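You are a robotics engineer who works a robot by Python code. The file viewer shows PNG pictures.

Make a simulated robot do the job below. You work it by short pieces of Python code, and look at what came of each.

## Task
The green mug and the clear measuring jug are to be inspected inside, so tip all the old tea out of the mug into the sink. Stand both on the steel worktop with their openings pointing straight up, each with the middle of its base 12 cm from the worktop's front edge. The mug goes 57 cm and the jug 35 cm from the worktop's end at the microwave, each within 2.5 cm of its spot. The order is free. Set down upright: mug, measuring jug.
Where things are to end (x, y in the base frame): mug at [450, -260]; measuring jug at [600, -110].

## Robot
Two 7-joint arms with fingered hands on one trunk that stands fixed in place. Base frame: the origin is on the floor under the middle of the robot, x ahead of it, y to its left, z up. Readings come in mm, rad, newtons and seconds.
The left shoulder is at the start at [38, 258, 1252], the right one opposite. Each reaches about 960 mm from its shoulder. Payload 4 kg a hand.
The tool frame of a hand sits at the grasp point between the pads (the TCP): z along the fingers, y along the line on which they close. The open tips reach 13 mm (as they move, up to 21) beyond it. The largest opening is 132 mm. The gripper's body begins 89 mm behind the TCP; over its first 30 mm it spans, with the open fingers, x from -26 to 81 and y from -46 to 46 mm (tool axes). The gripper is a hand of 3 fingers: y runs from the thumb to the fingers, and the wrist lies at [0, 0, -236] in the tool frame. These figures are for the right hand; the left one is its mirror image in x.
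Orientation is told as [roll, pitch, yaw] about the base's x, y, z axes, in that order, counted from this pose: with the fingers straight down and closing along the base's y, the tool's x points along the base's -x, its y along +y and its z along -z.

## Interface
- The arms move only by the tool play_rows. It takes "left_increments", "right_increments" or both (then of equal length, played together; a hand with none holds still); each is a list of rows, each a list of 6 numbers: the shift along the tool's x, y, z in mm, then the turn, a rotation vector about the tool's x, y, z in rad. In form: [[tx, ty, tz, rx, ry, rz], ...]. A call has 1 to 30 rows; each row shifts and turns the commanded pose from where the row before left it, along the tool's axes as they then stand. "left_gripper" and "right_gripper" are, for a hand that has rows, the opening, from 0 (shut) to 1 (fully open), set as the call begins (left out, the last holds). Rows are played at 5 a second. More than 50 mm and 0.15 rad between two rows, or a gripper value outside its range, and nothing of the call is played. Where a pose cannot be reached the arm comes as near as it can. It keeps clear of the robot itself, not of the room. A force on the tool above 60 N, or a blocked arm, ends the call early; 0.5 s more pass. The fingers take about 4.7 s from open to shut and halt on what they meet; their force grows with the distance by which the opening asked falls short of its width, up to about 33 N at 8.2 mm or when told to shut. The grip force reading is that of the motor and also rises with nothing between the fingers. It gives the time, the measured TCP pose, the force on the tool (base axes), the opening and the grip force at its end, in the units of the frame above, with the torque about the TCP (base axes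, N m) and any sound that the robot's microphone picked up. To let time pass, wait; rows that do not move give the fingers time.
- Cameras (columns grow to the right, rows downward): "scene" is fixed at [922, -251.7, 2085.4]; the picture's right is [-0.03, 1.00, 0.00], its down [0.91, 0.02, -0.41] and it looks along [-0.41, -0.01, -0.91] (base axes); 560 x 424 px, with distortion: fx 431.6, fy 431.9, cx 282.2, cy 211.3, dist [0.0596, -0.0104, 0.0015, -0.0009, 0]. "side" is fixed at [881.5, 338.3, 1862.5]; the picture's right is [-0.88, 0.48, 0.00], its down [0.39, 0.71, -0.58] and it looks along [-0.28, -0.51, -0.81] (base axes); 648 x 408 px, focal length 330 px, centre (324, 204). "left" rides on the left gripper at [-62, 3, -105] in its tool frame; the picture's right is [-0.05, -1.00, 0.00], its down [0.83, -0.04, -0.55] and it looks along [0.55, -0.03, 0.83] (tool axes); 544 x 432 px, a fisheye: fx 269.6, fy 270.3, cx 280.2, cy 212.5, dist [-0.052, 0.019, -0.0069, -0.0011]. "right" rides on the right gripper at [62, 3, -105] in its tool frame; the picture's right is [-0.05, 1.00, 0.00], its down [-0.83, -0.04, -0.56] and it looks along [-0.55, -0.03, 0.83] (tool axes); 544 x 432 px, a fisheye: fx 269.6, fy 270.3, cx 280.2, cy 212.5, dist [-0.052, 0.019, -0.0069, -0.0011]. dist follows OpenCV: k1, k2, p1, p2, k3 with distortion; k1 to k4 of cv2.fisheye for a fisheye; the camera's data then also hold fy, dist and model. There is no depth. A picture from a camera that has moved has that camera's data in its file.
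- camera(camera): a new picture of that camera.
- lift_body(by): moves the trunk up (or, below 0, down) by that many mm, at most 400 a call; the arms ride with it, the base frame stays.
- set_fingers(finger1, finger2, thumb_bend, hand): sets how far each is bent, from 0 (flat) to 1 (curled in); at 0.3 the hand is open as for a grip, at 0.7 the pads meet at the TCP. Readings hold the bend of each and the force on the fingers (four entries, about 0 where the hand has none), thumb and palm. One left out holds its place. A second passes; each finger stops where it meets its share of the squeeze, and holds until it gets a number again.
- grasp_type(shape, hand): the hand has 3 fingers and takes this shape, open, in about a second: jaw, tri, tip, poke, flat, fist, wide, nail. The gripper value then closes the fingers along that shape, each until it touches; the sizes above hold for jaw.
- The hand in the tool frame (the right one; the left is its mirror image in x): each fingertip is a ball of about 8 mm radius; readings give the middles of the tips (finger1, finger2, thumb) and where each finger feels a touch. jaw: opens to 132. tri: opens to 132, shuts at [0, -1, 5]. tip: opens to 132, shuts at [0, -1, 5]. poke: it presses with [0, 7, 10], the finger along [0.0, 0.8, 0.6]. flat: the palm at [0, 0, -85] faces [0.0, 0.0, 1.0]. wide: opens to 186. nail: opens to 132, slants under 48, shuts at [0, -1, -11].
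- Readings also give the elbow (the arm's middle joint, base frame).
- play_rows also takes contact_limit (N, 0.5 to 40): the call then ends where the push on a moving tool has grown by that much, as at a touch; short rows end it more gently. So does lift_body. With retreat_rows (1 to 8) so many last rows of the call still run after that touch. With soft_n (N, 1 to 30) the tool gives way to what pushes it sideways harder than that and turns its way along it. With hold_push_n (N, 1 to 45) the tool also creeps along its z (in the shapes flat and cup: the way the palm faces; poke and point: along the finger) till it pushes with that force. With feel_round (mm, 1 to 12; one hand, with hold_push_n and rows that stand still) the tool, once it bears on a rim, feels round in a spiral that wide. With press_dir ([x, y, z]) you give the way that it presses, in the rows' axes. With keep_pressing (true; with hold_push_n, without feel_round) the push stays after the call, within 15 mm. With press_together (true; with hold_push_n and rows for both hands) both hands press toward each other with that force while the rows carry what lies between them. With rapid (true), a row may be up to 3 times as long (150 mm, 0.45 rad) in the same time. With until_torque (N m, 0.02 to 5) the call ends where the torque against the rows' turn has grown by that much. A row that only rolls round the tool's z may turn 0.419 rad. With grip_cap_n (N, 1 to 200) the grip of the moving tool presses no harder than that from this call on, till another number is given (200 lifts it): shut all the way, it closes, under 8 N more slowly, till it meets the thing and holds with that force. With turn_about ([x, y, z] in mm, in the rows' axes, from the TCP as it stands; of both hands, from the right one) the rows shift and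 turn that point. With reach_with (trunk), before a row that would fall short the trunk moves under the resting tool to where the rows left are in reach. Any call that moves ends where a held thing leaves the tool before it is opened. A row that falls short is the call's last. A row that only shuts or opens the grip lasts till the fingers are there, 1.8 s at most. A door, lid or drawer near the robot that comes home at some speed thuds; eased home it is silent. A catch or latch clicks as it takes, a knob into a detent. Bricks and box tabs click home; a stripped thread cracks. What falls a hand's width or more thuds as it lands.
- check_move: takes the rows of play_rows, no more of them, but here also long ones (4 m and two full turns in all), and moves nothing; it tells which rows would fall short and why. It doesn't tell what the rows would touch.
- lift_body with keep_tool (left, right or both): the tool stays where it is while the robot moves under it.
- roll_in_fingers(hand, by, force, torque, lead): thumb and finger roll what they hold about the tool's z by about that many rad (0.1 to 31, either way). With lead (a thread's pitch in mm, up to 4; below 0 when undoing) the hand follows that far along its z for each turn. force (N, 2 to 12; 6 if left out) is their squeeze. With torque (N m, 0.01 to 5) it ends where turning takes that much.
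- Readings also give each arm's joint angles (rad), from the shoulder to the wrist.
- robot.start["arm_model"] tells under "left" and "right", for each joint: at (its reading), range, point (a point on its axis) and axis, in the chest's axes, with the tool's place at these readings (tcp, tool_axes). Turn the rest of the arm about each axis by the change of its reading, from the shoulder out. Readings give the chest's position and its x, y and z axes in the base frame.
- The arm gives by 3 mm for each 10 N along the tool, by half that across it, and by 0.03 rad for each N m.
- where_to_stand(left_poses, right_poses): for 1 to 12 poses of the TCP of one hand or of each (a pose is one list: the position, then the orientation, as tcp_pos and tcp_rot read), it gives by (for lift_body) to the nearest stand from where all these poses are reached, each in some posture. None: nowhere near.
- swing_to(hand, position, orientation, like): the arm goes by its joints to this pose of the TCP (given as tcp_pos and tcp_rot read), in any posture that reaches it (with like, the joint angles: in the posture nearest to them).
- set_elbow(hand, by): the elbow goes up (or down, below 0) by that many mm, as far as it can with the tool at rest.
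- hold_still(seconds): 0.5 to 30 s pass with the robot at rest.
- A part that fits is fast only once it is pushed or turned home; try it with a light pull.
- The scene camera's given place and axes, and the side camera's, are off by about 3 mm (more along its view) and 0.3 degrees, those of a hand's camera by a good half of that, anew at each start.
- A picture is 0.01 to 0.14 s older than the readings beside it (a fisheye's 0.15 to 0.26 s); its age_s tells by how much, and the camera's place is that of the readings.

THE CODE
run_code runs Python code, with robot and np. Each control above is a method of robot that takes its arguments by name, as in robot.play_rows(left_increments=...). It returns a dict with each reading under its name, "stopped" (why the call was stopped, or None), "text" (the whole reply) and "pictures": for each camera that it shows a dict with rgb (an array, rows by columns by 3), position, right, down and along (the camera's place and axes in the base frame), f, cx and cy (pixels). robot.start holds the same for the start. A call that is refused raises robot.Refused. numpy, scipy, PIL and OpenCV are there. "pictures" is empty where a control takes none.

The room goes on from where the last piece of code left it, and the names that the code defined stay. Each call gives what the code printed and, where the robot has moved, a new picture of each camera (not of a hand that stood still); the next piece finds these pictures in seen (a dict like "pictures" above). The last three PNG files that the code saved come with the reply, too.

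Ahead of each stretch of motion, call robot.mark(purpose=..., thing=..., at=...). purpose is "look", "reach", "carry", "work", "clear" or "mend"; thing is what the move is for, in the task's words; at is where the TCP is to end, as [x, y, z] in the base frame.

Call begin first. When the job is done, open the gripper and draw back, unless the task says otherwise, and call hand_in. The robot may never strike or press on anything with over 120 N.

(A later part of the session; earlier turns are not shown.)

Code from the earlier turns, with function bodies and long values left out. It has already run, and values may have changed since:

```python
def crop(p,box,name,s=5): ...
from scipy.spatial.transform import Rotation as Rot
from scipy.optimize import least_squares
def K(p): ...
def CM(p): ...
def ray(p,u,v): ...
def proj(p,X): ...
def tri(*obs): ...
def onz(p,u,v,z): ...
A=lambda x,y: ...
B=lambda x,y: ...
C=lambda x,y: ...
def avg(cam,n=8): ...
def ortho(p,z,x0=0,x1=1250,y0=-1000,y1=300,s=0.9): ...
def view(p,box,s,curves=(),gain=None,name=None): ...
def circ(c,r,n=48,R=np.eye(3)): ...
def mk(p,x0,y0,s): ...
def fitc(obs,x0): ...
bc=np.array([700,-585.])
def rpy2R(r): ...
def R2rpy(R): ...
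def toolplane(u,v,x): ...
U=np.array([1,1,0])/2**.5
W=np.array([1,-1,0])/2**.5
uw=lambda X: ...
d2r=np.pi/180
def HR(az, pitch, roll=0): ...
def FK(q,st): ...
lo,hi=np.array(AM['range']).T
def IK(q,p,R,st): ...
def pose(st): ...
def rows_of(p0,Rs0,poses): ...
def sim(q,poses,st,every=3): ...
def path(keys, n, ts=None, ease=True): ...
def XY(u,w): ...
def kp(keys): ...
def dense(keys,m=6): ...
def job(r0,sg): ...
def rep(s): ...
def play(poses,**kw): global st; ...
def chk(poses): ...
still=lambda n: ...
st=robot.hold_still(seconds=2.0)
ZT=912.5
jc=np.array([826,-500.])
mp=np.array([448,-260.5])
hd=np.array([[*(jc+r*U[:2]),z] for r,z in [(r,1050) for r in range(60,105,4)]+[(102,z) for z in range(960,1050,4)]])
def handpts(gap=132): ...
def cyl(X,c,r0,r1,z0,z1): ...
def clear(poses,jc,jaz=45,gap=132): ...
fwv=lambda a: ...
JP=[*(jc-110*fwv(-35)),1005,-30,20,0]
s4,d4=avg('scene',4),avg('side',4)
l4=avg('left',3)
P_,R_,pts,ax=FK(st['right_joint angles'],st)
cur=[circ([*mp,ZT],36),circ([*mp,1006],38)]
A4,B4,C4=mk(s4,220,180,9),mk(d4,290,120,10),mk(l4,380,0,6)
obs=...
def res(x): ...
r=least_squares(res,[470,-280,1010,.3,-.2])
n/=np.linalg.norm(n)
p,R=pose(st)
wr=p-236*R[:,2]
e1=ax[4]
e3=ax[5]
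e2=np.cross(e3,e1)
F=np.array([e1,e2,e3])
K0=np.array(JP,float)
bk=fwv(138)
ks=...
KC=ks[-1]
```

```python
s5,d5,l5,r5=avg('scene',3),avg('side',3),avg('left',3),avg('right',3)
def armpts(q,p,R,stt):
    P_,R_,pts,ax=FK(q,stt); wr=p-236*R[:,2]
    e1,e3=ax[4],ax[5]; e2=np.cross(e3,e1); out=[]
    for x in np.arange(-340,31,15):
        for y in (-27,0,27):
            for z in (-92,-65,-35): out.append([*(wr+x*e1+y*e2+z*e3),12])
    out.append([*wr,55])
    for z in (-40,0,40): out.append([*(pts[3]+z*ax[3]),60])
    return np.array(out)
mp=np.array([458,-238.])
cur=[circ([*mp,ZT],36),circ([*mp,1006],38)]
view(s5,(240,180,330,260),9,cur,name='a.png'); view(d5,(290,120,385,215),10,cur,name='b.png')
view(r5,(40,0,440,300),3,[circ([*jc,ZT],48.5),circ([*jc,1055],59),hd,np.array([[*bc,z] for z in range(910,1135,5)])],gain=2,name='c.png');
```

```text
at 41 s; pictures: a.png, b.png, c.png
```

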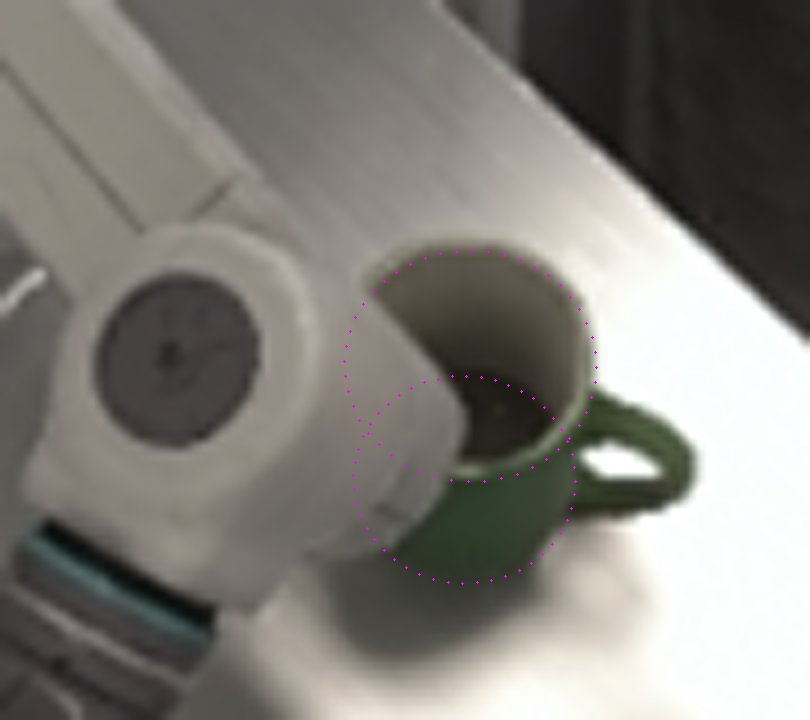

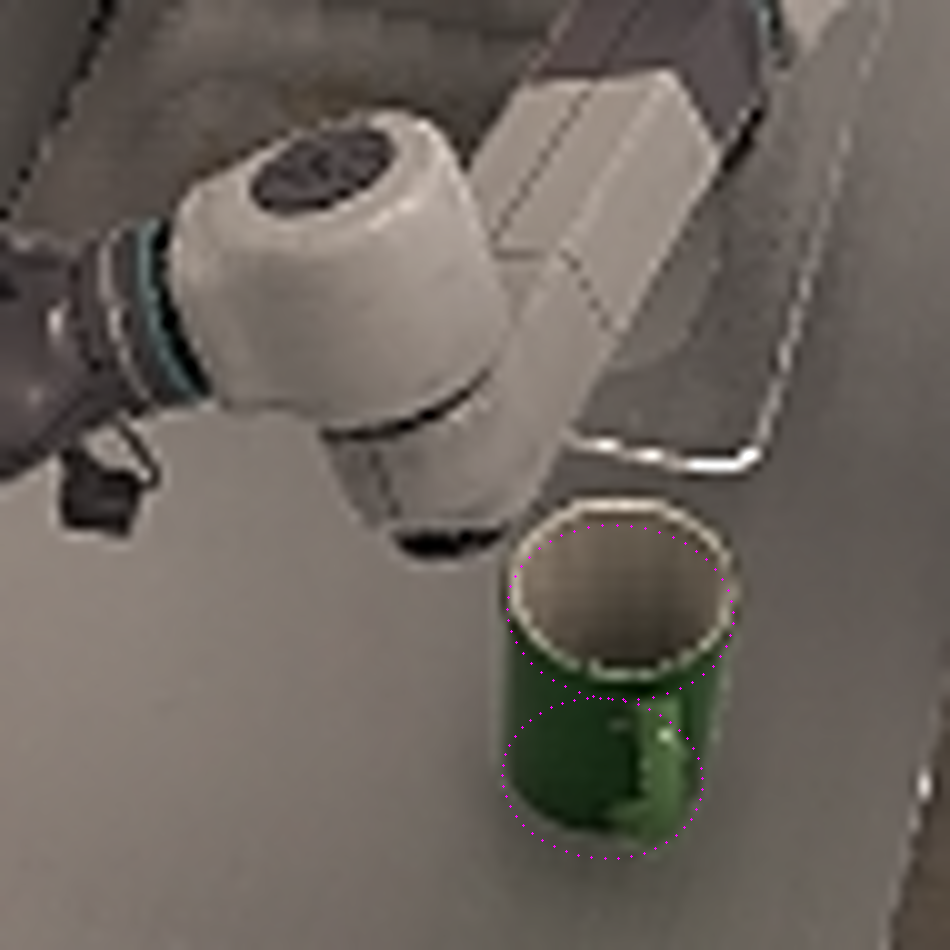

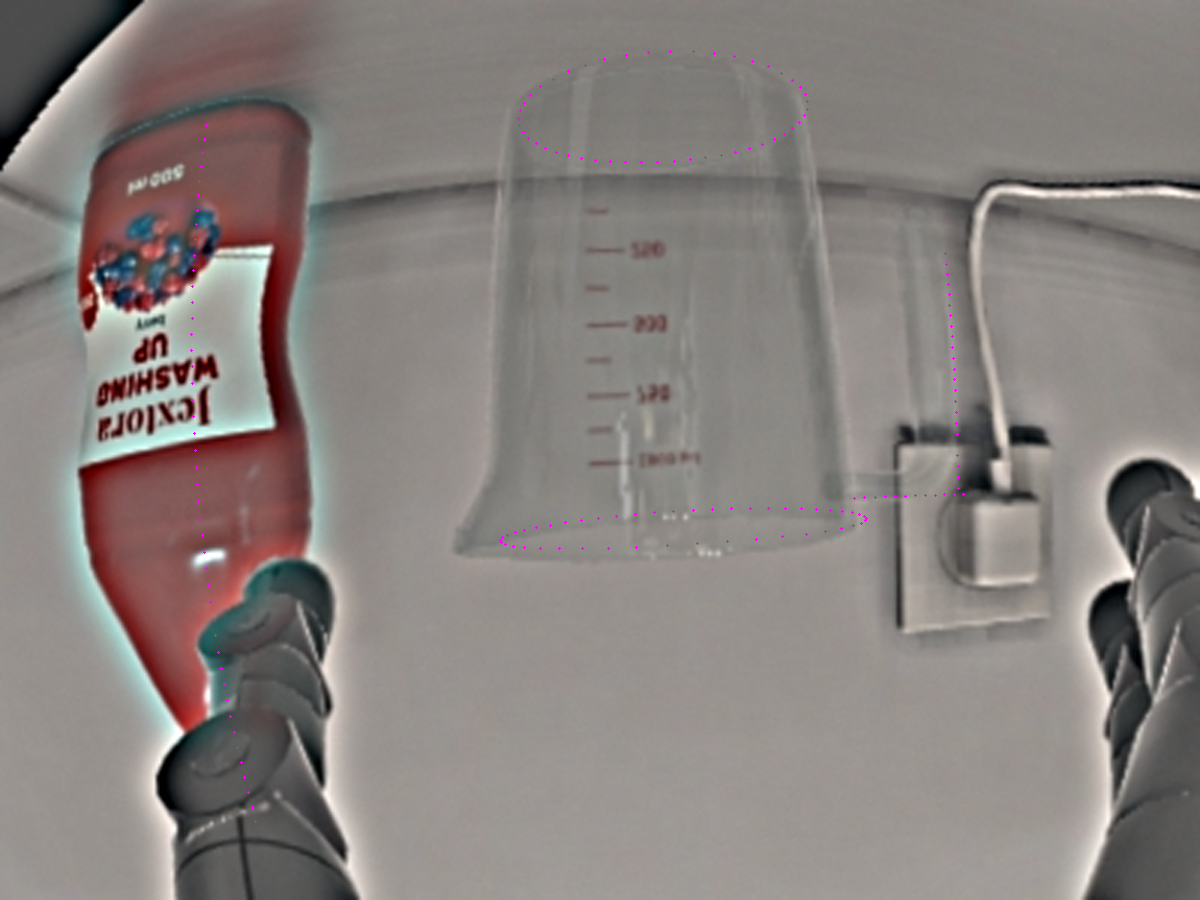

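```python
mp=np.array([454,-241.]); jc=np.array([825.5,-500.7]); MH=70
def IKe(q,p,R,stt,ez):
    def f(q):
        P_,R_,pts,ax=FK(q,stt); return np.r_[(p-P_),300*Rot.from_matrix(R@R_.T).as_rotvec(),0.05*(pts[3][2]-ez)]
    r=least_squares(f,np.clip(q,lo+1e-3,hi-1e-3),bounds=(lo,hi),max_nfev=30); return r.x,np.linalg.norm(r.fun[:6])
def obst(X,dz=0):
    mv=fwv(MH)
    return dict(mug=np.min([cyl(X,mp,37,39,ZT,1006),cyl(X,mp+50*mv,8,8,ZT,998),cyl(X,mp+67*mv,8,8,ZT,995)],0),top=np.where(X@W>340,X[:,2]-ZT,999),
      left=np.min([cyl(X,np.array([409,y]),28,28,1210+dz,1600) for y in (-144,4)]+[cyl(X,np.array([409,-70.]),85,85,1300+dz,1700)],0))
def armclear(poses,q,stt,dz=0,ez=None,verbose=False):
    s2=dict(stt); s2['chest position']=np.array(stt['chest position'])+[0,0,dz]; res={}; H=handpts()
    for i,(p,R) in enumerate(poses):
        if ez is None: q,e,_=IK(q,p,R,s2)
        else: q,e=IKe(q,p,R,s2,ez)
        Ap=np.r_[armpts(q,p,R,s2),np.c_[p+H[:,:3]@R.T,H[:,3]]]
        row={k:round(float((d-Ap[:,3]).min())) for k,d in obst(Ap[:,:3],dz).items()}
        if verbose: print(i,p.round(),row,q,round(e,3),FK(q,s2)[2][3].round())
        for k,m in row.items():
            if k not in res or m<res[k][0]: res[k]=(m,i)
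    print('dz',dz,'ez',ez,res,'end elbow',FK(q,s2)[2][3].round(),q,round(e,3)); return q
q_now=st['right_joint angles']
JG=[*(jc-5.5*fwv(-25)),981,-25,21,0]
app=path([KC,[*(jc-85*fwv(-35)),1022,-28,22,0],[*(jc-38*fwv(-30)),997,-26,22,0],JG],12)
clear(app,jc)
armclear(kp([K0]),q_now,st)
for ez in (None,1020,1120,1200): qg=armclear(app,q_now,st,0,ez)
jt=np.array([601.5,-107.])
for az in (-15,-5,5):
    JT=[*(jt-5.5*fwv(az)),981,az,21,0]
    cj=path([JG,[805,-480,1010,-25,21,0],[745,-400,1060,-15,21,0],[670,-260,1070,az,21,0],[605,-125,1040,az,21,0],JT],12,ease=False)
    print('az',az)
    for ez in (None,1050,1200): armclear(cj,q_now,st,0,ez)
```

```text
{'mug': (88.4, 0), 'mh': (125.2, 0), 'jug': (3.9, 11), 'jh': (15.9, 11), 'bottle': (16.5, 6), 'wall': (25.0, 11), 'top': (24.2, 11), 'left': (119.4, 0)}
dz 0 ez None {'mug': (10, 0), 'top': (43, 0), 'left': (163, 0)} end elbow [ 200. -478. 1048.] [ 0.67  0.77 -0.78  1.6  -0.26 -1.1  -0.17] 0.0
dz 0 ez None {'mug': (32, 0), 'top': (24, 11), 'left': (116, 0)} end elbow [ 245. -452. 1063.] [ 0.84  0.68 -0.81  1.16 -0.18 -0.73 -0.27] 0.0
dz 0 ez 1020 {'mug': (25, 0), 'top': (19, 0), 'left': (116, 0)} end elbow [ 246. -398. 1020.] [ 0.72  0.46 -0.41  1.13 -0.3  -0.7  -0.58] 0.0
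dz 0 ez 1120 {'mug': (35, 0), 'top': (24, 11), 'left': (116, 0)} end elbow [ 254. -486. 1120.] [ 1.07  0.83 -1.28  1.18 -0.07 -0.74  0.03] 0.0
dz 0 ez 1200 {'mug': (31, 0), 'top': (24, 11), 'left': (116, 0)} end elbow [ 277. -496. 1200.] [ 1.49  0.86 -1.99  1.2   0.04 -0.71  0.42] 0.0
az -15
dz 0 ez None {'mug': (28, 6), 'top': (-13, 11), 'left': (-1, 7)} end elbow [ 214. -375.  984.] [ 0.63  0.44 -1.18  1.91 -0.53 -1.52 -0.15] 0.0
dz 0 ez 1050 {'mug': (29, 6), 'top': (24, 11), 'left': (-1, 7)} end elbow [ 269. -408. 1050.] [ 0.93  0.55 -1.5   1.94 -0.32 -1.62  0.09] 0.0
dz 0 ez 1200 {'mug': (38, 5), 'top': (24, 11), 'left': (-1, 7)} end elbow [ 344. -402. 1200.] [ 1.54  0.52 -2.12  2.02  0.08 -1.66  0.57] 0.0
az -5
dz 0 ez None {'mug': (30, 8), 'top': (-8, 11), 'left': (6, 8)} end elbow [ 195. -409.  989.] [ 0.58  0.54 -1.13  1.99 -0.49 -1.33 -0.22] 0.0
dz 0 ez 1050 {'mug': (30, 8), 'top': (24, 11), 'left': (6, 8)} end elbow [ 244. -440. 1050.] [ 0.86  0.66 -1.44  2.01 -0.36 -1.41  0.01] 0.0
dz 0 ez 1200 {'mug': (30, 8), 'top': (24, 11), 'left': (6, 8)} end elbow [ 324. -438. 1200.] [ 1.53  0.64 -2.13  2.07 -0.07 -1.47  0.49] 0.0
az 5
dz 0 ez None {'mug': (12, 11), 'top': (0, 11), 'left': (14, 8)} end elbow [ 175. -439.  998.] [ 0.53  0.64 -1.07  2.05 -0.42 -1.12 -0.3 ] 0.0
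dz 0 ez 1050 {'mug': (12, 11), 'top': (24, 11), 'left': (14, 8)} end elbow [ 215. -468. 1050.] [ 0.78  0.76 -1.34  2.06 -0.37 -1.17 -0.09] 0.0
dz 0 ez 1200 {'mug': (12, 11), 'top': (24, 11), 'left': (14, 8)} end elbow [ 299. -472. 1200.] [ 1.52  0.76 -2.13  2.09 -0.2  -1.25  0.42] 0.0
at 41 s; pictures: none, as the robot has not moved
```

```python
qg=armclear(app,q_now,st,0,None,True)
for dz in (100,140):
  for az in (-12,-5):
    JT=[*(jt-5.5*fwv(az)),981,az,21,0]
    cj=path([[805,-480,995+dz,-25,21,0],[730,-360,995+dz,-17,21,0],[650,-200,1085,az,21,0],[600,-115,1030,az,21,0],JT],14,ease=False)
    print('az',az)
    for ez in (None,1050,1250): armclear(cj,qg,st,dz,ez)
chk(app)
```

```text
0 [ 715. -418. 1051.] {'mug': 32, 'top': 51, 'left': 116} [ 0.68  0.8  -0.76  1.75 -0.2  -1.23 -0.24] 0.0 [ 198. -486. 1056.]
1 [ 719. -421. 1048.] {'mug': 33, 'top': 51, 'left': 122} [ 0.68  0.8  -0.76  1.73 -0.19 -1.21 -0.24] 0.0 [ 199. -486. 1056.]
2 [ 726. -427. 1043.] {'mug': 35, 'top': 52, 'left': 132} [ 0.69  0.8  -0.76  1.7  -0.18 -1.19 -0.25] 0.0 [ 201. -485. 1057.]
3 [ 736. -435. 1036.] {'mug': 35, 'top': 53, 'left': 147} [ 0.7   0.79 -0.76  1.65 -0.16 -1.14 -0.26] 0.0 [ 204. -484. 1058.]
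4 [ 749. -446. 1027.] {'mug': 39, 'top': 54, 'left': 167} [ 0.72  0.78 -0.77  1.59 -0.15 -1.08 -0.27] 0.0 [ 209. -482. 1059.]
5 [ 764. -459. 1016.] {'mug': 48, 'top': 55, 'left': 190} [ 0.74  0.77 -0.77  1.51 -0.14 -1.01 -0.27] 0.0 [ 214. -478. 1060.]
6 [ 779. -472. 1006.] {'mug': 60, 'top': 51, 'left': 213} [ 0.76  0.76 -0.78  1.42 -0.14 -0.93 -0.28] 0.0 [ 220. -474. 1061.]
7 [ 793. -482.  997.] {'mug': 71, 'top': 42, 'left': 233} [ 0.78  0.74 -0.79  1.34 -0.14 -0.87 -0.28] 0.0 [ 227. -469. 1062.]
8 [ 805. -489.  990.] {'mug': 79, 'top': 35, 'left': 249} [ 0.8   0.71 -0.8   1.27 -0.15 -0.81 -0.28] 0.0 [ 234. -463. 1063.]
9 [ 813. -494.  985.] {'mug': 84, 'top': 29, 'left': 259} [ 0.82  0.7  -0.8   1.21 -0.16 -0.77 -0.28] 0.0 [ 240. -458. 1063.]
10 [ 818. -497.  983.] {'mug': 87, 'top': 26, 'left': 265} [ 0.83  0.69 -0.81  1.18 -0.17 -0.75 -0.27] 0.0 [ 243. -454. 1063.]
11 [ 821. -498.  981.] {'mug': 88, 'top': 24, 'left': 269} [ 0.84  0.68 -0.81  1.16 -0.18 -0.73 -0.27] 0.0 [ 245. -452. 1063.]
dz 0 ez None {'mug': (32, 0), 'top': (24, 11), 'left': (116, 0)} end elbow [ 245. -452. 1063.] [ 0.84  0.68 -0.81  1.16 -0.18 -0.73 -0.27] 0.0
az -12
dz 100 ez None {'mug': (42, 13), 'top': (24, 13), 'left': (79, 7)} end elbow [ 171. -372. 1060.] [ 0.47  0.43 -1.15  1.72 -0.69 -1.29 -0.03] 0.0
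dz 100 ez 1050 {'mug': (41, 1), 'top': (24, 13), 'left': (79, 7)} end elbow [ 157. -362. 1050.] [ 0.41  0.39 -1.08  1.71 -0.73 -1.25 -0.08] 0.0
dz 100 ez 1250 {'mug': (42, 13), 'top': (24, 13), 'left': (79, 7)} end elbow [ 337. -388. 1250.] [ 1.39  0.47 -2.21  1.82 -0.08 -1.54  0.67] 0.0
az -5
dz 100 ez None {'mug': (30, 13), 'top': (24, 13), 'left': (82, 8)} end elbow [ 160. -395. 1064.] [ 0.44  0.5  -1.12  1.77 -0.67 -1.15 -0.07] 0.0
dz 100 ez 1050 {'mug': (30, 13), 'top': (24, 13), 'left': (82, 8)} end elbow [ 140. -379. 1050.] [ 0.36  0.44 -1.02  1.76 -0.72 -1.1  -0.14] 0.0
dz 100 ez 1250 {'mug': (30, 13), 'top': (24, 13), 'left': (82, 8)} end elbow [ 325. -414. 1250.] [ 1.37  0.55 -2.2   1.85 -0.2  -1.42  0.62] 0.0
az -12
dz 140 ez None {'mug': (42, 13), 'top': (24, 13), 'left': (101, 6)} end elbow [ 162. -364. 1093.] [ 0.43  0.4  -1.15  1.61 -0.75 -1.22  0.04] 0.0
dz 140 ez 1050 {'mug': (42, 13), 'top': (24, 13), 'left': (101, 6)} end elbow [  56. -247. 1052.] [ 0.06  0.02 -0.6   1.57 -1.11 -0.86 -0.29] 0.0
dz 140 ez 1250 {'mug': (42, 13), 'top': (24, 13), 'left': (101, 6)} end elbow [ 321. -385. 1250.] [ 1.24  0.46 -2.14  1.71 -0.18 -1.5   0.65] 0.0
az -5
dz 140 ez None {'mug': (30, 13), 'top': (24, 13), 'left': (107, 6)} end elbow [ 150. -386. 1097.] [ 0.4   0.47 -1.12  1.66 -0.75 -1.08  0.  ] 0.0
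dz 140 ez 1050 {'mug': (30, 13), 'top': (24, 13), 'left': (107, 6)} end elbow [  42. -256. 1051.] [ 0.02  0.04 -0.56  1.63 -1.03 -0.71 -0.41] 0.0
dz 140 ez 1250 {'mug': (30, 13), 'top': (24, 13), 'left': (107, 6)} end elbow [ 309. -410. 1250.] [ 1.22  0.54 -2.12  1.74 -0.3  -1.37  0.6 ] 0.0
max step 22.2 0.015 every row is in reach
right fingertips at the last pose, as now bent (base frame): [[853.0, -432.0, 967.0], [860.0, -435.0, 990.0], [792.0, -569.0, 979.0]]
at 41 s; pictures: scene, side
```

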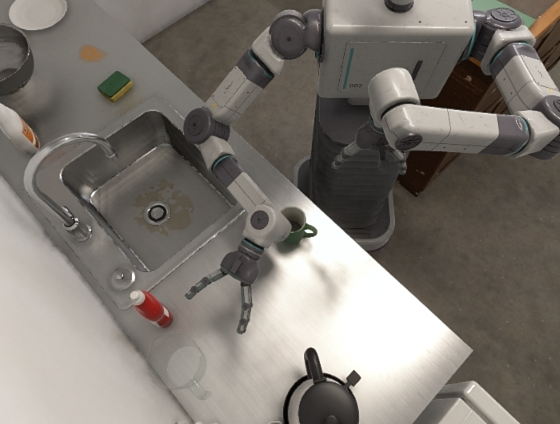

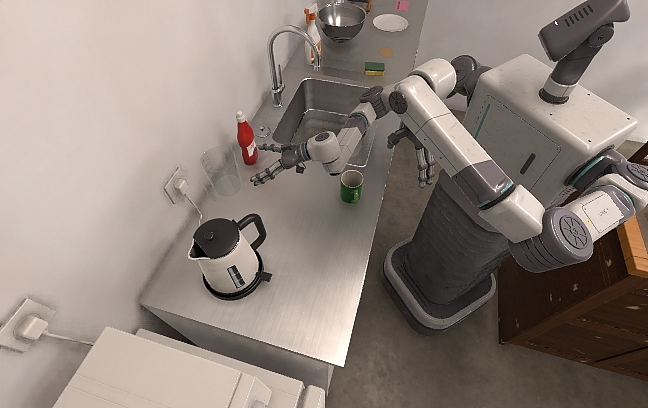

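```python
robot.mark(purpose='reach',thing='clear measuring jug',at=[float(x) for x in JG[:3]])
play(app)
r6,s6=avg('right',2),avg('scene',3)
cur=[circ([*jc,ZT],48.5),circ([*jc,1055],59)]
view(r6,(0,0,544,432),2,cur,name='a.png'); view(s6,(120,280,250,415),7,cur,gain=2,name='b.png');
```

```text
t 43.7 stopped None pos [ 815.8 -494.2  987.5] err [-4.7  4.2  6.5] [0.015, 0.019, 0.0]
   contact_force [-7.5, 4.3, 14.2]
   torque [0.51, 0.96, -0.04]
   finger_gap 131.4
   finger_force 0.0
   finger forces [3.1, 0.1, 0.0, 0.0, 0.0, 14.0]
   fingertips [[12.1, 73.9, 4.9], [-11.8, 74.4, 4.5], [-0.5, -75.4, 4.1]]
   joint angles [0.845, 0.698, -0.815, 1.21, -0.115, -0.773, -0.305]
   elbow [243.7, -461.1, 1066.8]
   right_bend: [0.3, 0.3, 0.3]
   right_touch: [[16.9, 30.8, -78.1], -, -]
   right joints allow a turn about the tool's z of: [5.411, -3.665]
   chest position: [0.6, 0.0, 1253.8]
at 44 s; pictures: scene, right, side, a.png, b.png
```

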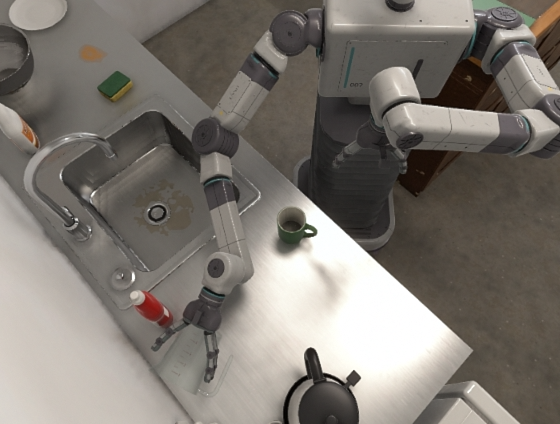

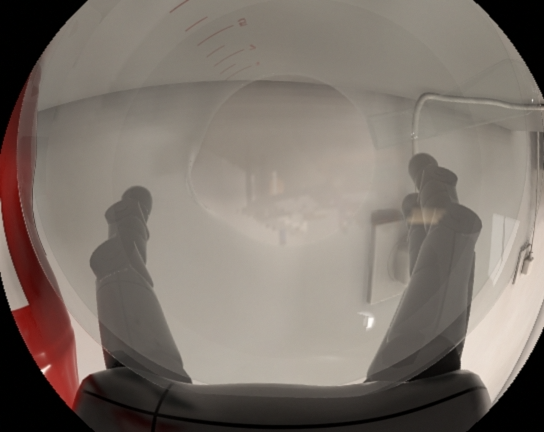

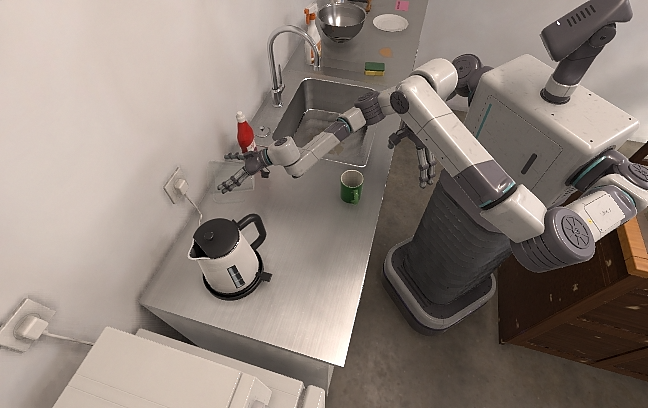

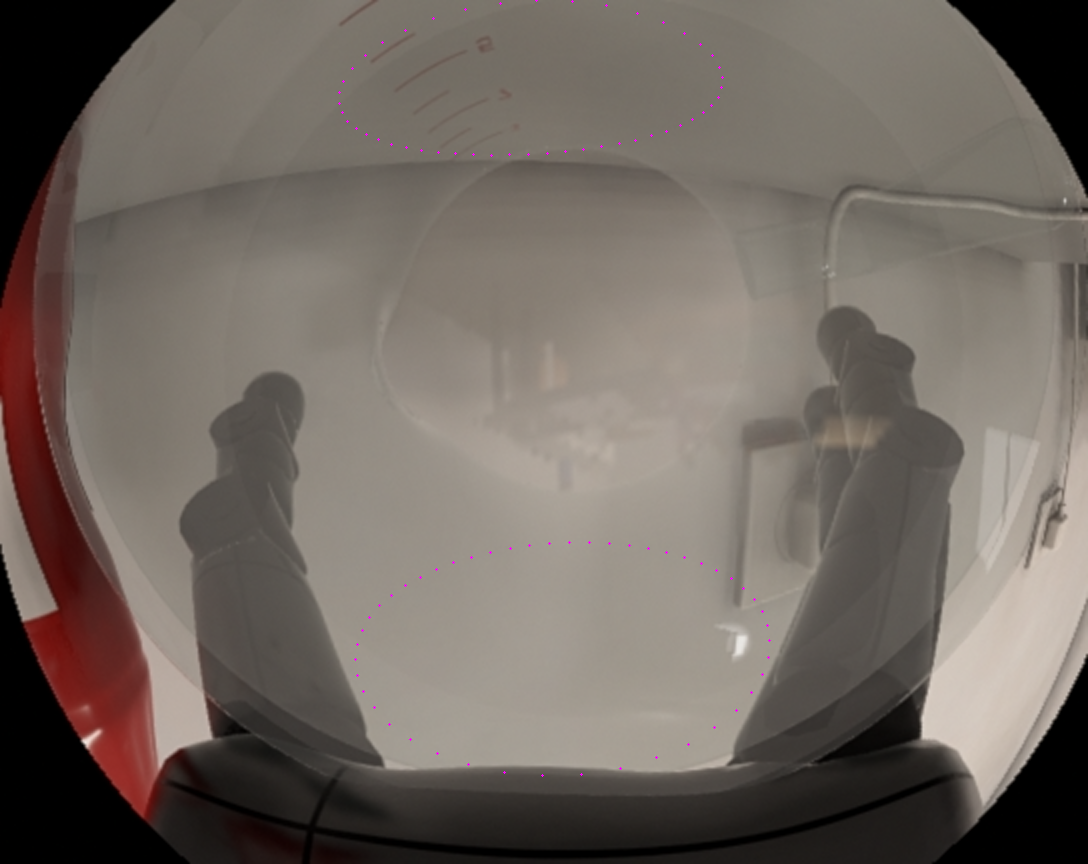

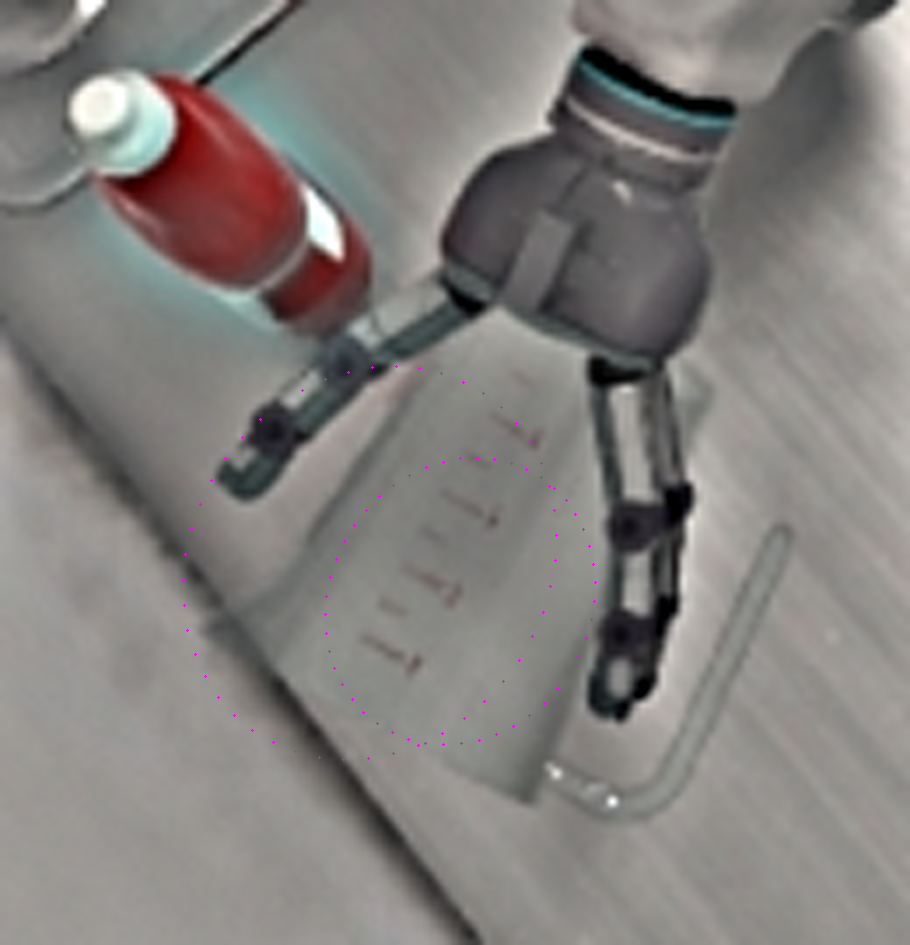

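```python
print(st['text'])
d6=avg('side',5); s6=avg('scene',5); r6=avg('right',4)
view(d6,(185,125,300,225),9,gain=3,name='a.png'); view(s6,(135,305,245,410),9,gain=4,name='b.png'); view(r6,(0,0,544,432),2,gain=4,name='c.png');
```

```text
time_s: 43.7
left_tcp_pos: [406.9, -69.1, 1226.5]
left_tcp_rot: [0.001, -0.001, 0.0]
left_contact_force: [0.5, -0.7, -0.3]
left_torque: [-0.02, 0.01, 0.0]
left_finger_gap: 131.9
left_finger_force: 0.0
left_shape: jaw
left_bend: [0.3, 0.3, 0.3]
left_finger forces: [0.0, 0.0, 0.1, 0.0, 0.1, 0.0]
left_fingertips: [[-11.4, 74.0, 5.6], [11.6, 73.8, 4.7], [0.0, -74.2, 3.8]]
left_joint angles: [1.854, 0.145, -1.255, 1.454, -1.407, 1.93, -0.199]
left_elbow: [369.8, 276.4, 1327.7]
right_tcp_pos: [815.8, -494.2, 987.5]
right_tcp_rot: [0.014, -1.181, -0.449]
right_contact_force: [-7.5, 4.3, 14.2]
right_torque: [0.51, 0.96, -0.04]
right_finger_gap: 131.4
right_finger_force: 0.0
right_shape: jaw
right_bend: [0.3, 0.3, 0.3]
right_finger forces: [3.1, 0.1, 0.0, 0.0, 0.0, 14.0]
right_fingertips: [[12.1, 73.9, 4.9], [-11.8, 74.4, 4.5], [-0.5, -75.4, 4.1]]
right_touch: [[16.9, 30.8, -78.1], -, -]
right_joint angles: [0.845, 0.698, -0.815, 1.21, -0.115, -0.773, -0.305]
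right_elbow: [243.7, -461.1, 1066.8]
right joints allow a turn about the tool's z of: [5.411, -3.665]
trunk travel left (down, up): [-281.0, 181.0]
chest position: [0.6, 0.0, 1253.8]
chest axes: [[0.9963, -0.0001, -0.0863], [0.0001, 1.0, -0.0004], [0.0863, 0.0004, 0.9963]]
at 44 s; pictures: a.png, b.png, c.png
```

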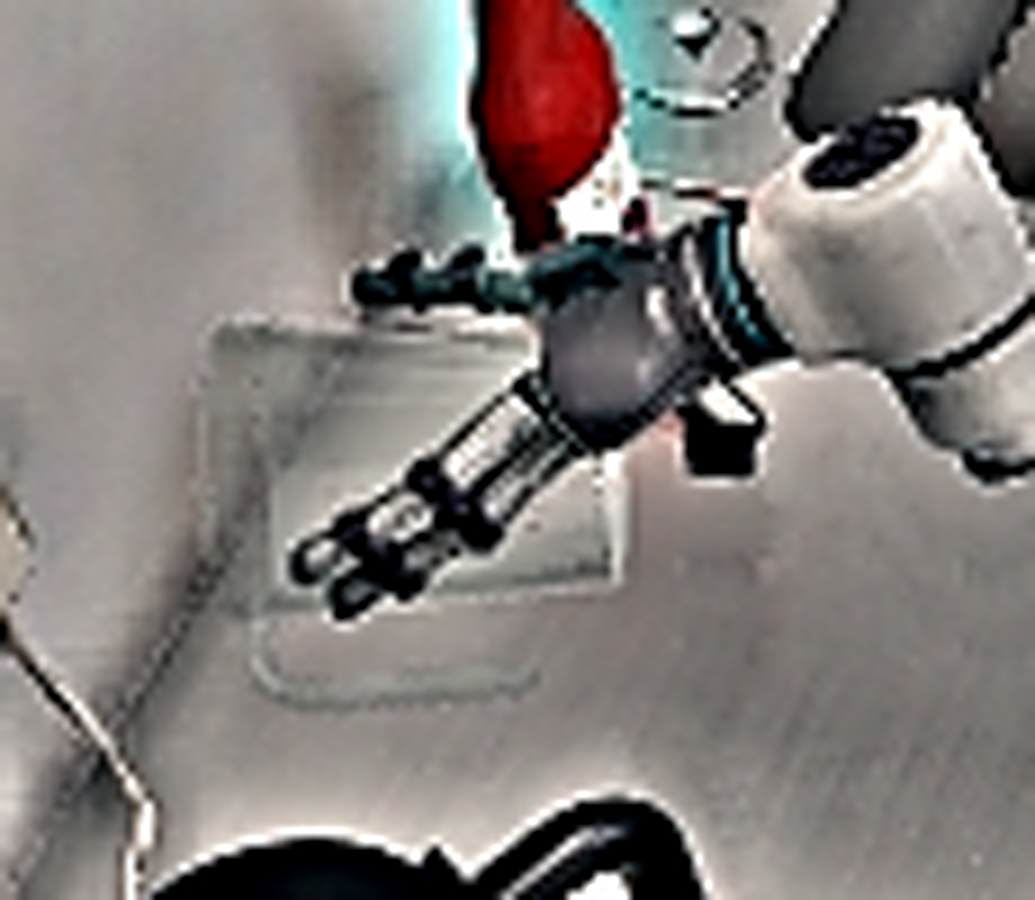

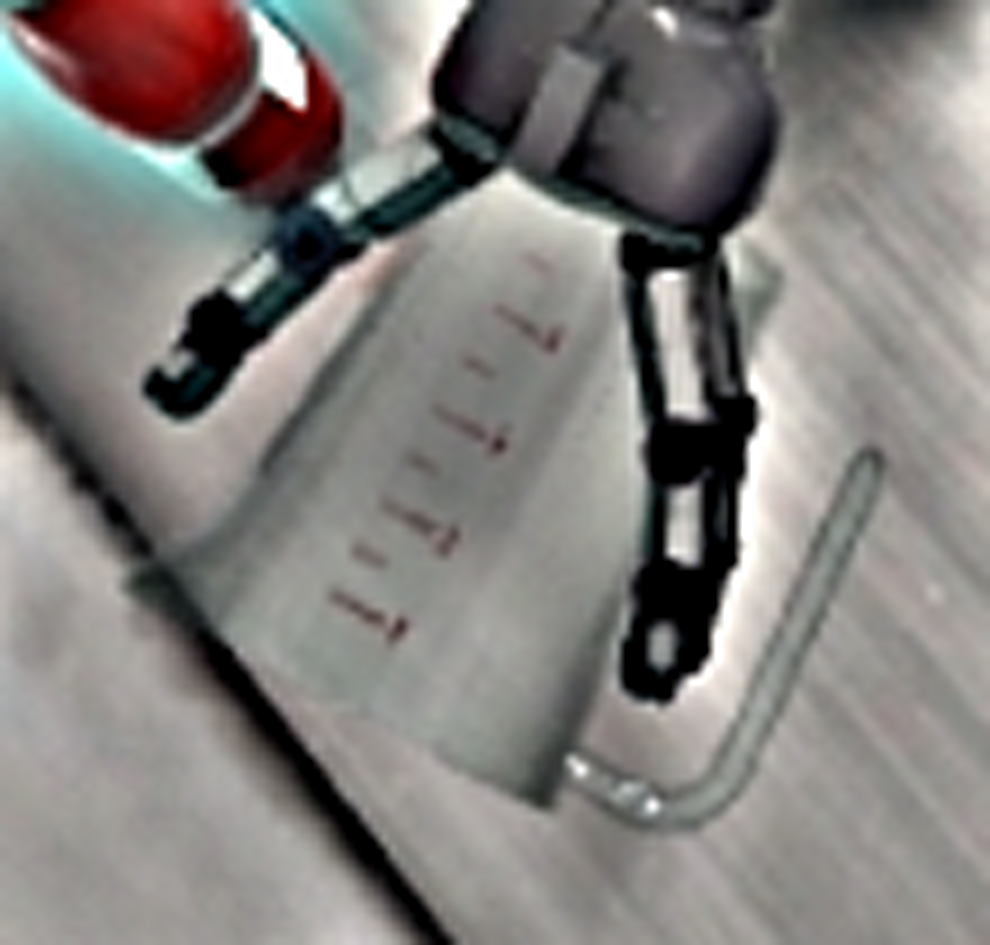

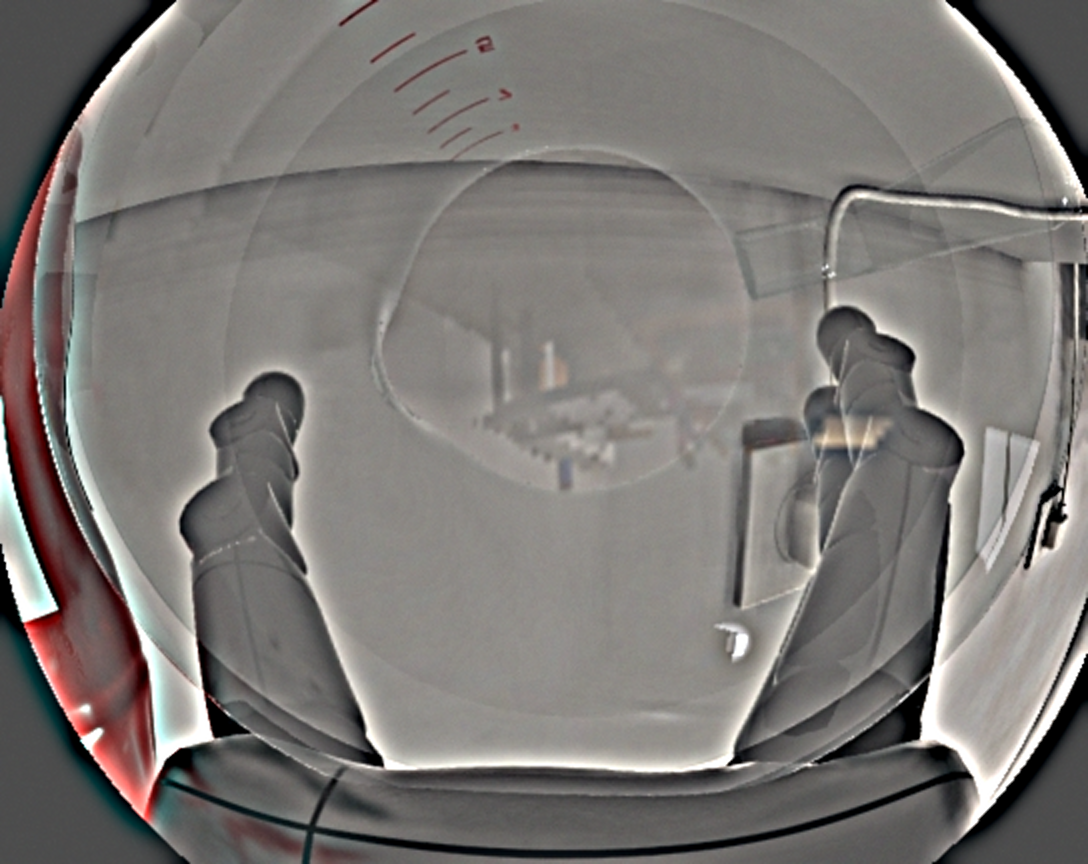

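```python
def jugR(az,roll,tilt=4.2):
    # columns: handle direction, third axis, base->mouth ; roll>0 = handle (on the left) below horizontal
    a=np.array([*(fwv(az)*np.cos(tilt*d2r)),np.sin(tilt*d2r)]); l=np.array([*fwv(az+90),0]); up=np.cross(a,l)
    h=l*np.cos(roll*d2r)-up*np.sin(roll*d2r); return np.array([h,np.cross(a,h),a]).T
JH=143.
hloc=np.array([[r,0,131] for r in range(58,88,3)]+[[91,0,128],[95,0,123]]+[[97-(120-z)*.06,0,z] for z in range(120,34,-3)],float)
def jugcur(b,Rj): return [circ(b,48.5,R=Rj),circ(b+JH*Rj[:,2],59,R=Rj),b+hloc@Rj.T,b+np.array([[-70,0,JH]])@Rj.T]
A6,B6,C6=mk(s6,135,305,9),mk(d6,185,125,9),mk(r6,0,0,2)
print('handle end',tri(A6(875,455),B6(540,670)),'handle root',tri(A6(568,765),C6(745,265)),'spout',tri(A6(125,585),C6(375,365),B6(215,328)))
rimo=[C6(*q) for q in [(430,215),(490,168),(570,147),(660,168),(725,230),(748,320),(720,415),(650,475),(570,492),(480,465)]]
def res(x):
    Rj=jugR(x[3],x[4],x[5]); b=x[:3]; out=[]
    c=b+JH*Rj[:,2]
    for o_ in rimo:
        o,d=ray(*o_); X=o+d*((c-o)@Rj[:,2])/(d@Rj[:,2]); out.append(np.linalg.norm(X-c)-58)
    for o_,L in [(A6(875,455),hloc[-1]),(A6(568,765),hloc[0]),(C6(745,265),hloc[0]),(A6(125,585),[-70,0,JH]),(C6(375,365),[-70,0,JH]),(A6(548,808),[59,0,JH])]:
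        o,d=ray(*o_); out+=list(np.cross(b+Rj@np.array(L)-o,d))
    return out
r=least_squares(res,[741,-458,961,-27,12,4]); print(r.x,np.std(r.fun))
jb,Rj=r.x[:3],jugR(*r.x[3:]); cur=jugcur(jb,Rj); print('max w',max((c@W).max() for c in cur))
view(d6,(185,125,300,225),8,cur,gain=2,name='a.png'); view(s6,(135,305,245,410),8,cur,gain=3,name='b.png'); view(r6,(0,0,544,432),2,cur,gain=3,name='c.png');
```

```text
handle end (array([ 799.88, -380.09,  953.72]), [3.9, 3.9]) handle root (array([ 882.94, -456.28,  955.13]), [1.1, 1.1]) spout (array([ 846.06, -576.26,  983.44]), [5.8, 3.4, 6.5])
[ 737.15 -453.41  962.36  -23.69   11.11    2.73] 1.736542571497839
max w 999.2886603039874
at 44 s; pictures: a.png, b.png, c.png
```

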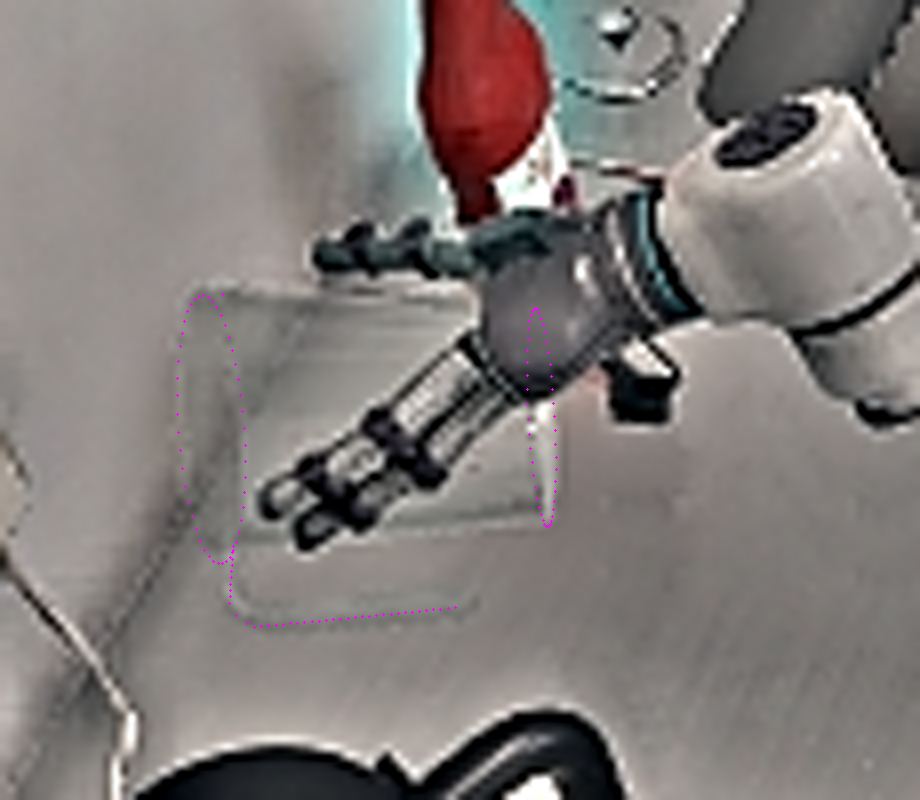

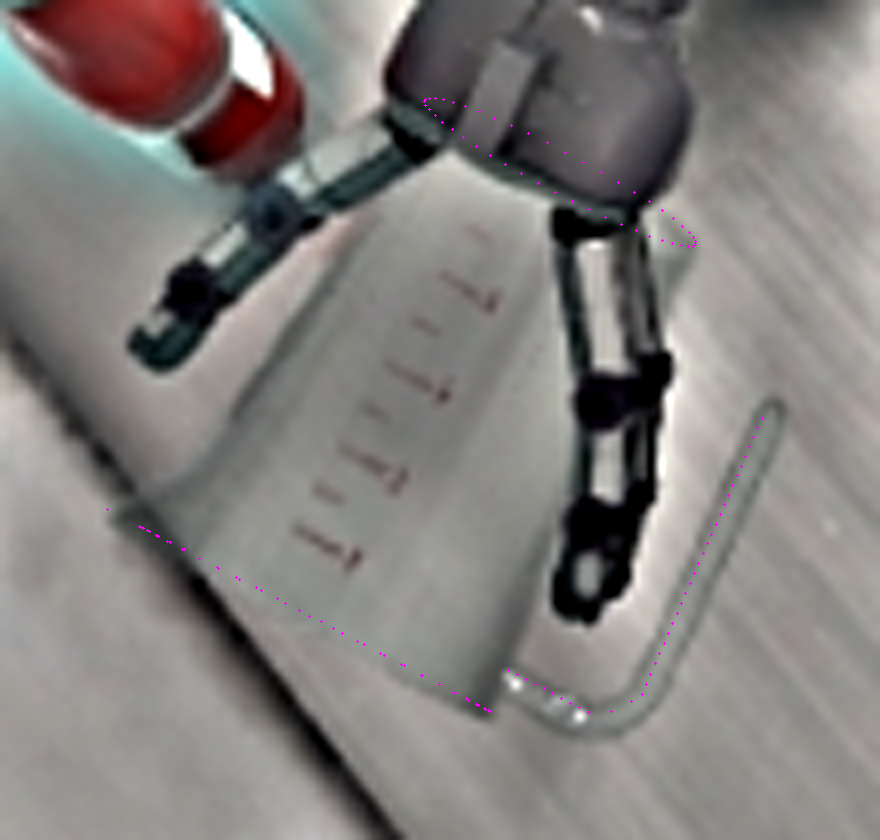

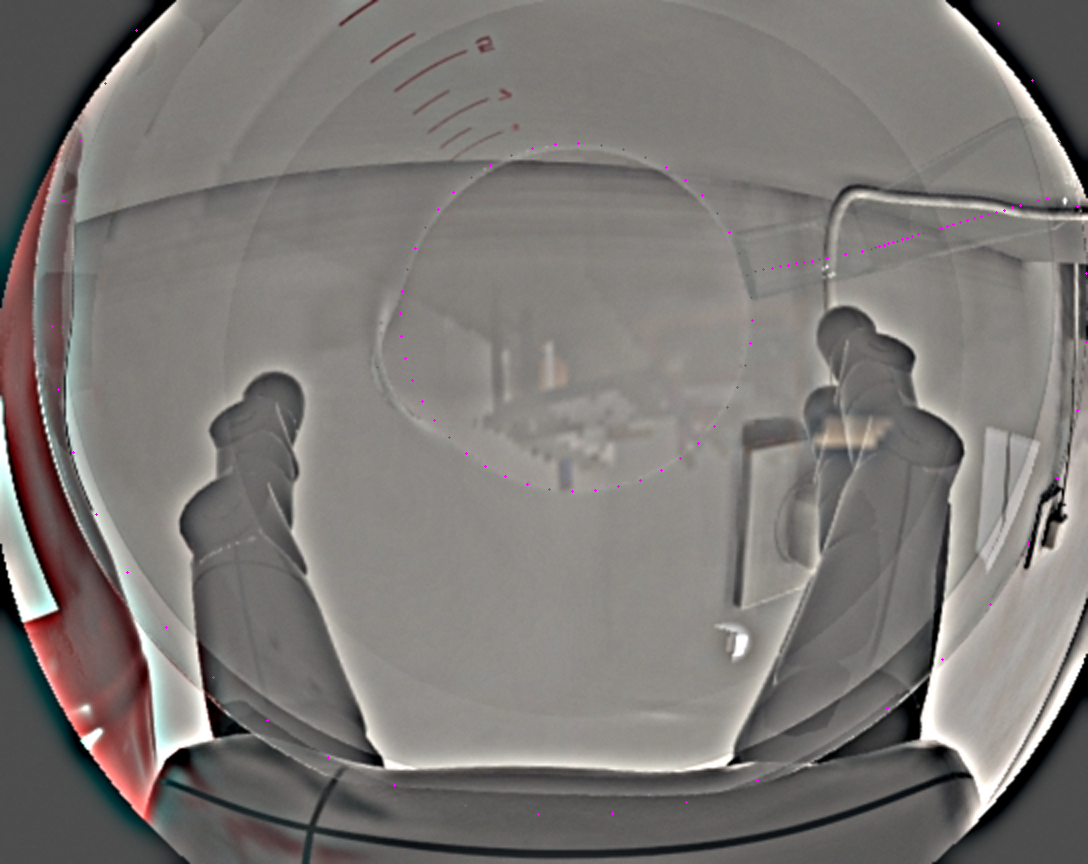

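```python
def jugdist(X,b,Rj):
    L=(X-b)@Rj
    body=cyl(L,np.zeros(2),49,59.5,0,JH)
    hl=hloc+[1.5,0,1.5]
    h=np.min(np.sqrt((L[:,None,0]-hl[None,:,0])**2+(L[:,None,2]-hl[None,:,2])**2+np.maximum(abs(L[:,None,1])-7,0)**2),1)-3.5
    sp=cyl(L,np.array([-55.,0]),6,16,118,JH)
    return body,h,sp
def clearL(poses,b,Rj,gap=132,verbose=False):
    H=handpts(gap); res={}
    for i,(p,R) in enumerate(poses):
        X=p+H[:,:3]@R.T; body,h,sp=jugdist(X,b,Rj)
        D=dict(body=body,handle=h,spout=sp,bottle=np.min([cyl(X,bc+k*U[:2],26,26,ZT,1137) for k in (-16,0,16)],0),wall=996-X@W,top=X[:,2]-ZT)
        row={k:round(float((d-H[:,3]).min()),1) for k,d in D.items()}
        if verbose: print(i,p.round(),row,H[np.argmin(body-H[:,3]),:3])
        for k,m in row.items():
            if k not in res or m<res[k][0]: res[k]=(m,i)
    print(res)
jaz=-23.7
def onax(b,az,d,z,pitch,lat=0): return [*(b[:2]+d*fwv(az)+lat*fwv(az+90)),z,az,pitch,0]
clearL([pose(st)],jb,Rj,verbose=True)
P1=onax(jb,jaz,52,982,58,1)
un=path([JG,onax(jb,jaz,72,997,27,-2),onax(jb,jaz,56,995,45,1),P1],12,ts=[0,1,1.9,2.8])
clearL(un,jb,Rj,verbose=True)
G1=onax(jb,jaz,56,965,58); clearL(kp([G1]),jb,Rj,106,True)
q1=armclear(un+kp([G1]),st['right_joint angles'],st,0,None,True); chk(un+kp([G1]))
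```

```text
0 [ 816. -494.  988.] {'body': -6.9, 'handle': 21.9, 'spout': 25.0, 'bottle': 26.8, 'wall': 31.3, 'top': 33.5} [ 16.   0. -97.]
{'body': (-6.9, 0), 'handle': (21.9, 0), 'spout': (25.0, 0), 'bottle': (26.8, 0), 'wall': (31.3, 0), 'top': (33.5, 0)}
0 [ 819. -497.  983.] {'body': -13.6, 'handle': 20.6, 'spout': 22.2, 'bottle': 26.7, 'wall': 26.6, 'top': 25.9} [ 12.    35.5  -78.75]
1 [ 817. -496.  985.] {'body': -10.6, 'handle': 21.2, 'spout': 23.6, 'bottle': 26.5, 'wall': 29.1, 'top': 29.1} [ 12.    35.5  -78.75]
2 [ 813. -493.  990.] {'body': -5.5, 'handle': 22.5, 'spout': 26.6, 'bottle': 26.2, 'wall': 33.3, 'top': 35.0} [ 12.   42.  -68.5]
3 [ 808. -489.  994.] {'body': 1.2, 'handle': 24.6, 'spout': 31.6, 'bottle': 25.3, 'wall': 39.3, 'top': 43.7} [ 12.   42.  -68.5]
4 [ 802. -484.  997.] {'body': 7.3, 'handle': 25.4, 'spout': 37.7, 'bottle': 24.0, 'wall': 46.6, 'top': 52.9} [ 12.    48.5  -58.25]
5 [ 795. -479.  997.] {'body': 12.6, 'handle': 24.1, 'spout': 44.8, 'bottle': 22.6, 'wall': 55.4, 'top': 62.8} [ 12.    64.   -26.25]
6 [ 790. -475.  995.] {'body': 15.5, 'handle': 23.0, 'spout': 50.9, 'bottle': 22.0, 'wall': 62.5, 'top': 62.2} [ 12.  67. -19.]
7 [ 787. -474.  993.] {'body': 15.5, 'handle': 21.4, 'spout': 53.3, 'bottle': 21.7, 'wall': 65.3, 'top': 60.4} [  0.  -74.5   5. ]
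8 [ 786. -474.  989.] {'body': 14.4, 'handle': 18.4, 'spout': 54.7, 'bottle': 21.6, 'wall': 67.0, 'top': 56.8} [  0.   -72.62  -1.  ]
9 [ 785. -473.  986.] {'body': 13.4, 'handle': 16.0, 'spout': 55.3, 'bottle': 21.3, 'wall': 67.7, 'top': 53.7} [  0.   -72.62  -1.  ]
10 [ 785. -473.  983.] {'body': 12.8, 'handle': 14.4, 'spout': 55.6, 'bottle': 21.3, 'wall': 67.9, 'top': 51.6} [  0.   -70.75  -7.  ]
11 [ 785. -473.  982.] {'body': 12.4, 'handle': 13.5, 'spout': 55.7, 'bottle': 21.2, 'wall': 68.0, 'top': 50.4} [  0.   -70.75  -7.  ]
{'body': (-13.6, 0), 'handle': (13.5, 11), 'spout': (22.2, 0), 'bottle': (21.2, 11), 'wall': (26.6, 0), 'top': (25.9, 0)}
0 [ 788. -476.  965.] {'body': -1.1, 'handle': 19.7, 'spout': 52.0, 'bottle': 27.6, 'wall': 68.7, 'top': 33.4} [-12.   61.5   5. ]
{'body': (-1.1, 0), 'handle': (19.7, 0), 'spout': (52.0, 0), 'bottle': (27.6, 0), 'wall': (68.7, 0), 'top': (33.4, 0)}
0 [ 819. -497.  983.] {'mug': 87, 'top': 26, 'left': 267} [ 0.84  0.68 -0.82  1.16 -0.17 -0.73 -0.27] 0.0 [ 244. -452. 1065.]
1 [ 817. -496.  985.] {'mug': 86, 'top': 29, 'left': 263} [ 0.84  0.69 -0.82  1.18 -0.15 -0.74 -0.28] 0.0 [ 242. -455. 1066.]
2 [ 813. -493.  990.] {'mug': 85, 'top': 35, 'left': 258} [ 0.84  0.71 -0.82  1.22 -0.12 -0.76 -0.3 ] 0.0 [ 239. -459. 1068.]
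3 [ 808. -489.  994.] {'mug': 84, 'top': 44, 'left': 251} [ 0.84  0.73 -0.82  1.26 -0.05 -0.8  -0.35] 0.0 [ 237. -464. 1072.]
4 [ 802. -484.  997.] {'mug': 86, 'top': 53, 'left': 244} [ 0.85  0.74 -0.82  1.31  0.05 -0.86 -0.41] 0.0 [ 237. -469. 1077.]
5 [ 795. -479.  997.] {'mug': 101, 'top': 63, 'left': 230} [ 0.9   0.75 -0.83  1.34  0.23 -0.97 -0.53] 0.0 [ 244. -471. 1088.]
6 [ 790. -475.  995.] {'mug': 125, 'top': 62, 'left': 216} [ 0.98  0.74 -0.84  1.32  0.43 -1.1  -0.66] 0.0 [ 259. -466. 1102.]
7 [ 787. -474.  993.] {'mug': 133, 'top': 60, 'left': 213} [ 1.04  0.71 -0.84  1.27  0.54 -1.18 -0.73] 0.0 [ 271. -459. 1111.]
8 [ 786. -474.  989.] {'mug': 138, 'top': 57, 'left': 213} [ 1.07  0.69 -0.84  1.21  0.6  -1.23 -0.78] 0.0 [ 281. -453. 1118.]
9 [ 785. -473.  986.] {'mug': 140, 'top': 54, 'left': 213} [ 1.1   0.67 -0.84  1.17  0.64 -1.26 -0.82] 0.0 [ 287. -447. 1122.]
10 [ 785. -473.  983.] {'mug': 141, 'top': 52, 'left': 213} [ 1.11  0.66 -0.84  1.14  0.65 -1.27 -0.83] 0.0 [ 290. -444. 1124.]
11 [ 785. -473.  982.] {'mug': 141, 'top': 50, 'left': 214} [ 1.12  0.65 -0.84  1.13  0.66 -1.28 -0.84] 0.0 [ 293. -442. 1125.]
12 [ 788. -476.  965.] {'mug': 135, 'top': 33, 'left': 217} [ 1.11  0.63 -0.85  1.09  0.66 -1.24 -0.85] 0.0 [ 294. -438. 1121.]
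dz 0 ez None {'mug': (84, 3), 'top': (26, 0), 'left': (213, 7)} end elbow [ 294. -438. 1121.] [ 1.11  0.63 -0.85  1.09  0.66 -1.24 -0.85] 0.0
max step 17.5 0.16 every row is in reach
right fingertips at the last pose, as now bent (base frame): [[811.0, -405.0, 954.0], [830.0, -413.0, 966.0], [760.0, -546.0, 961.0]]
at 44 s; pictures: scene, side
```

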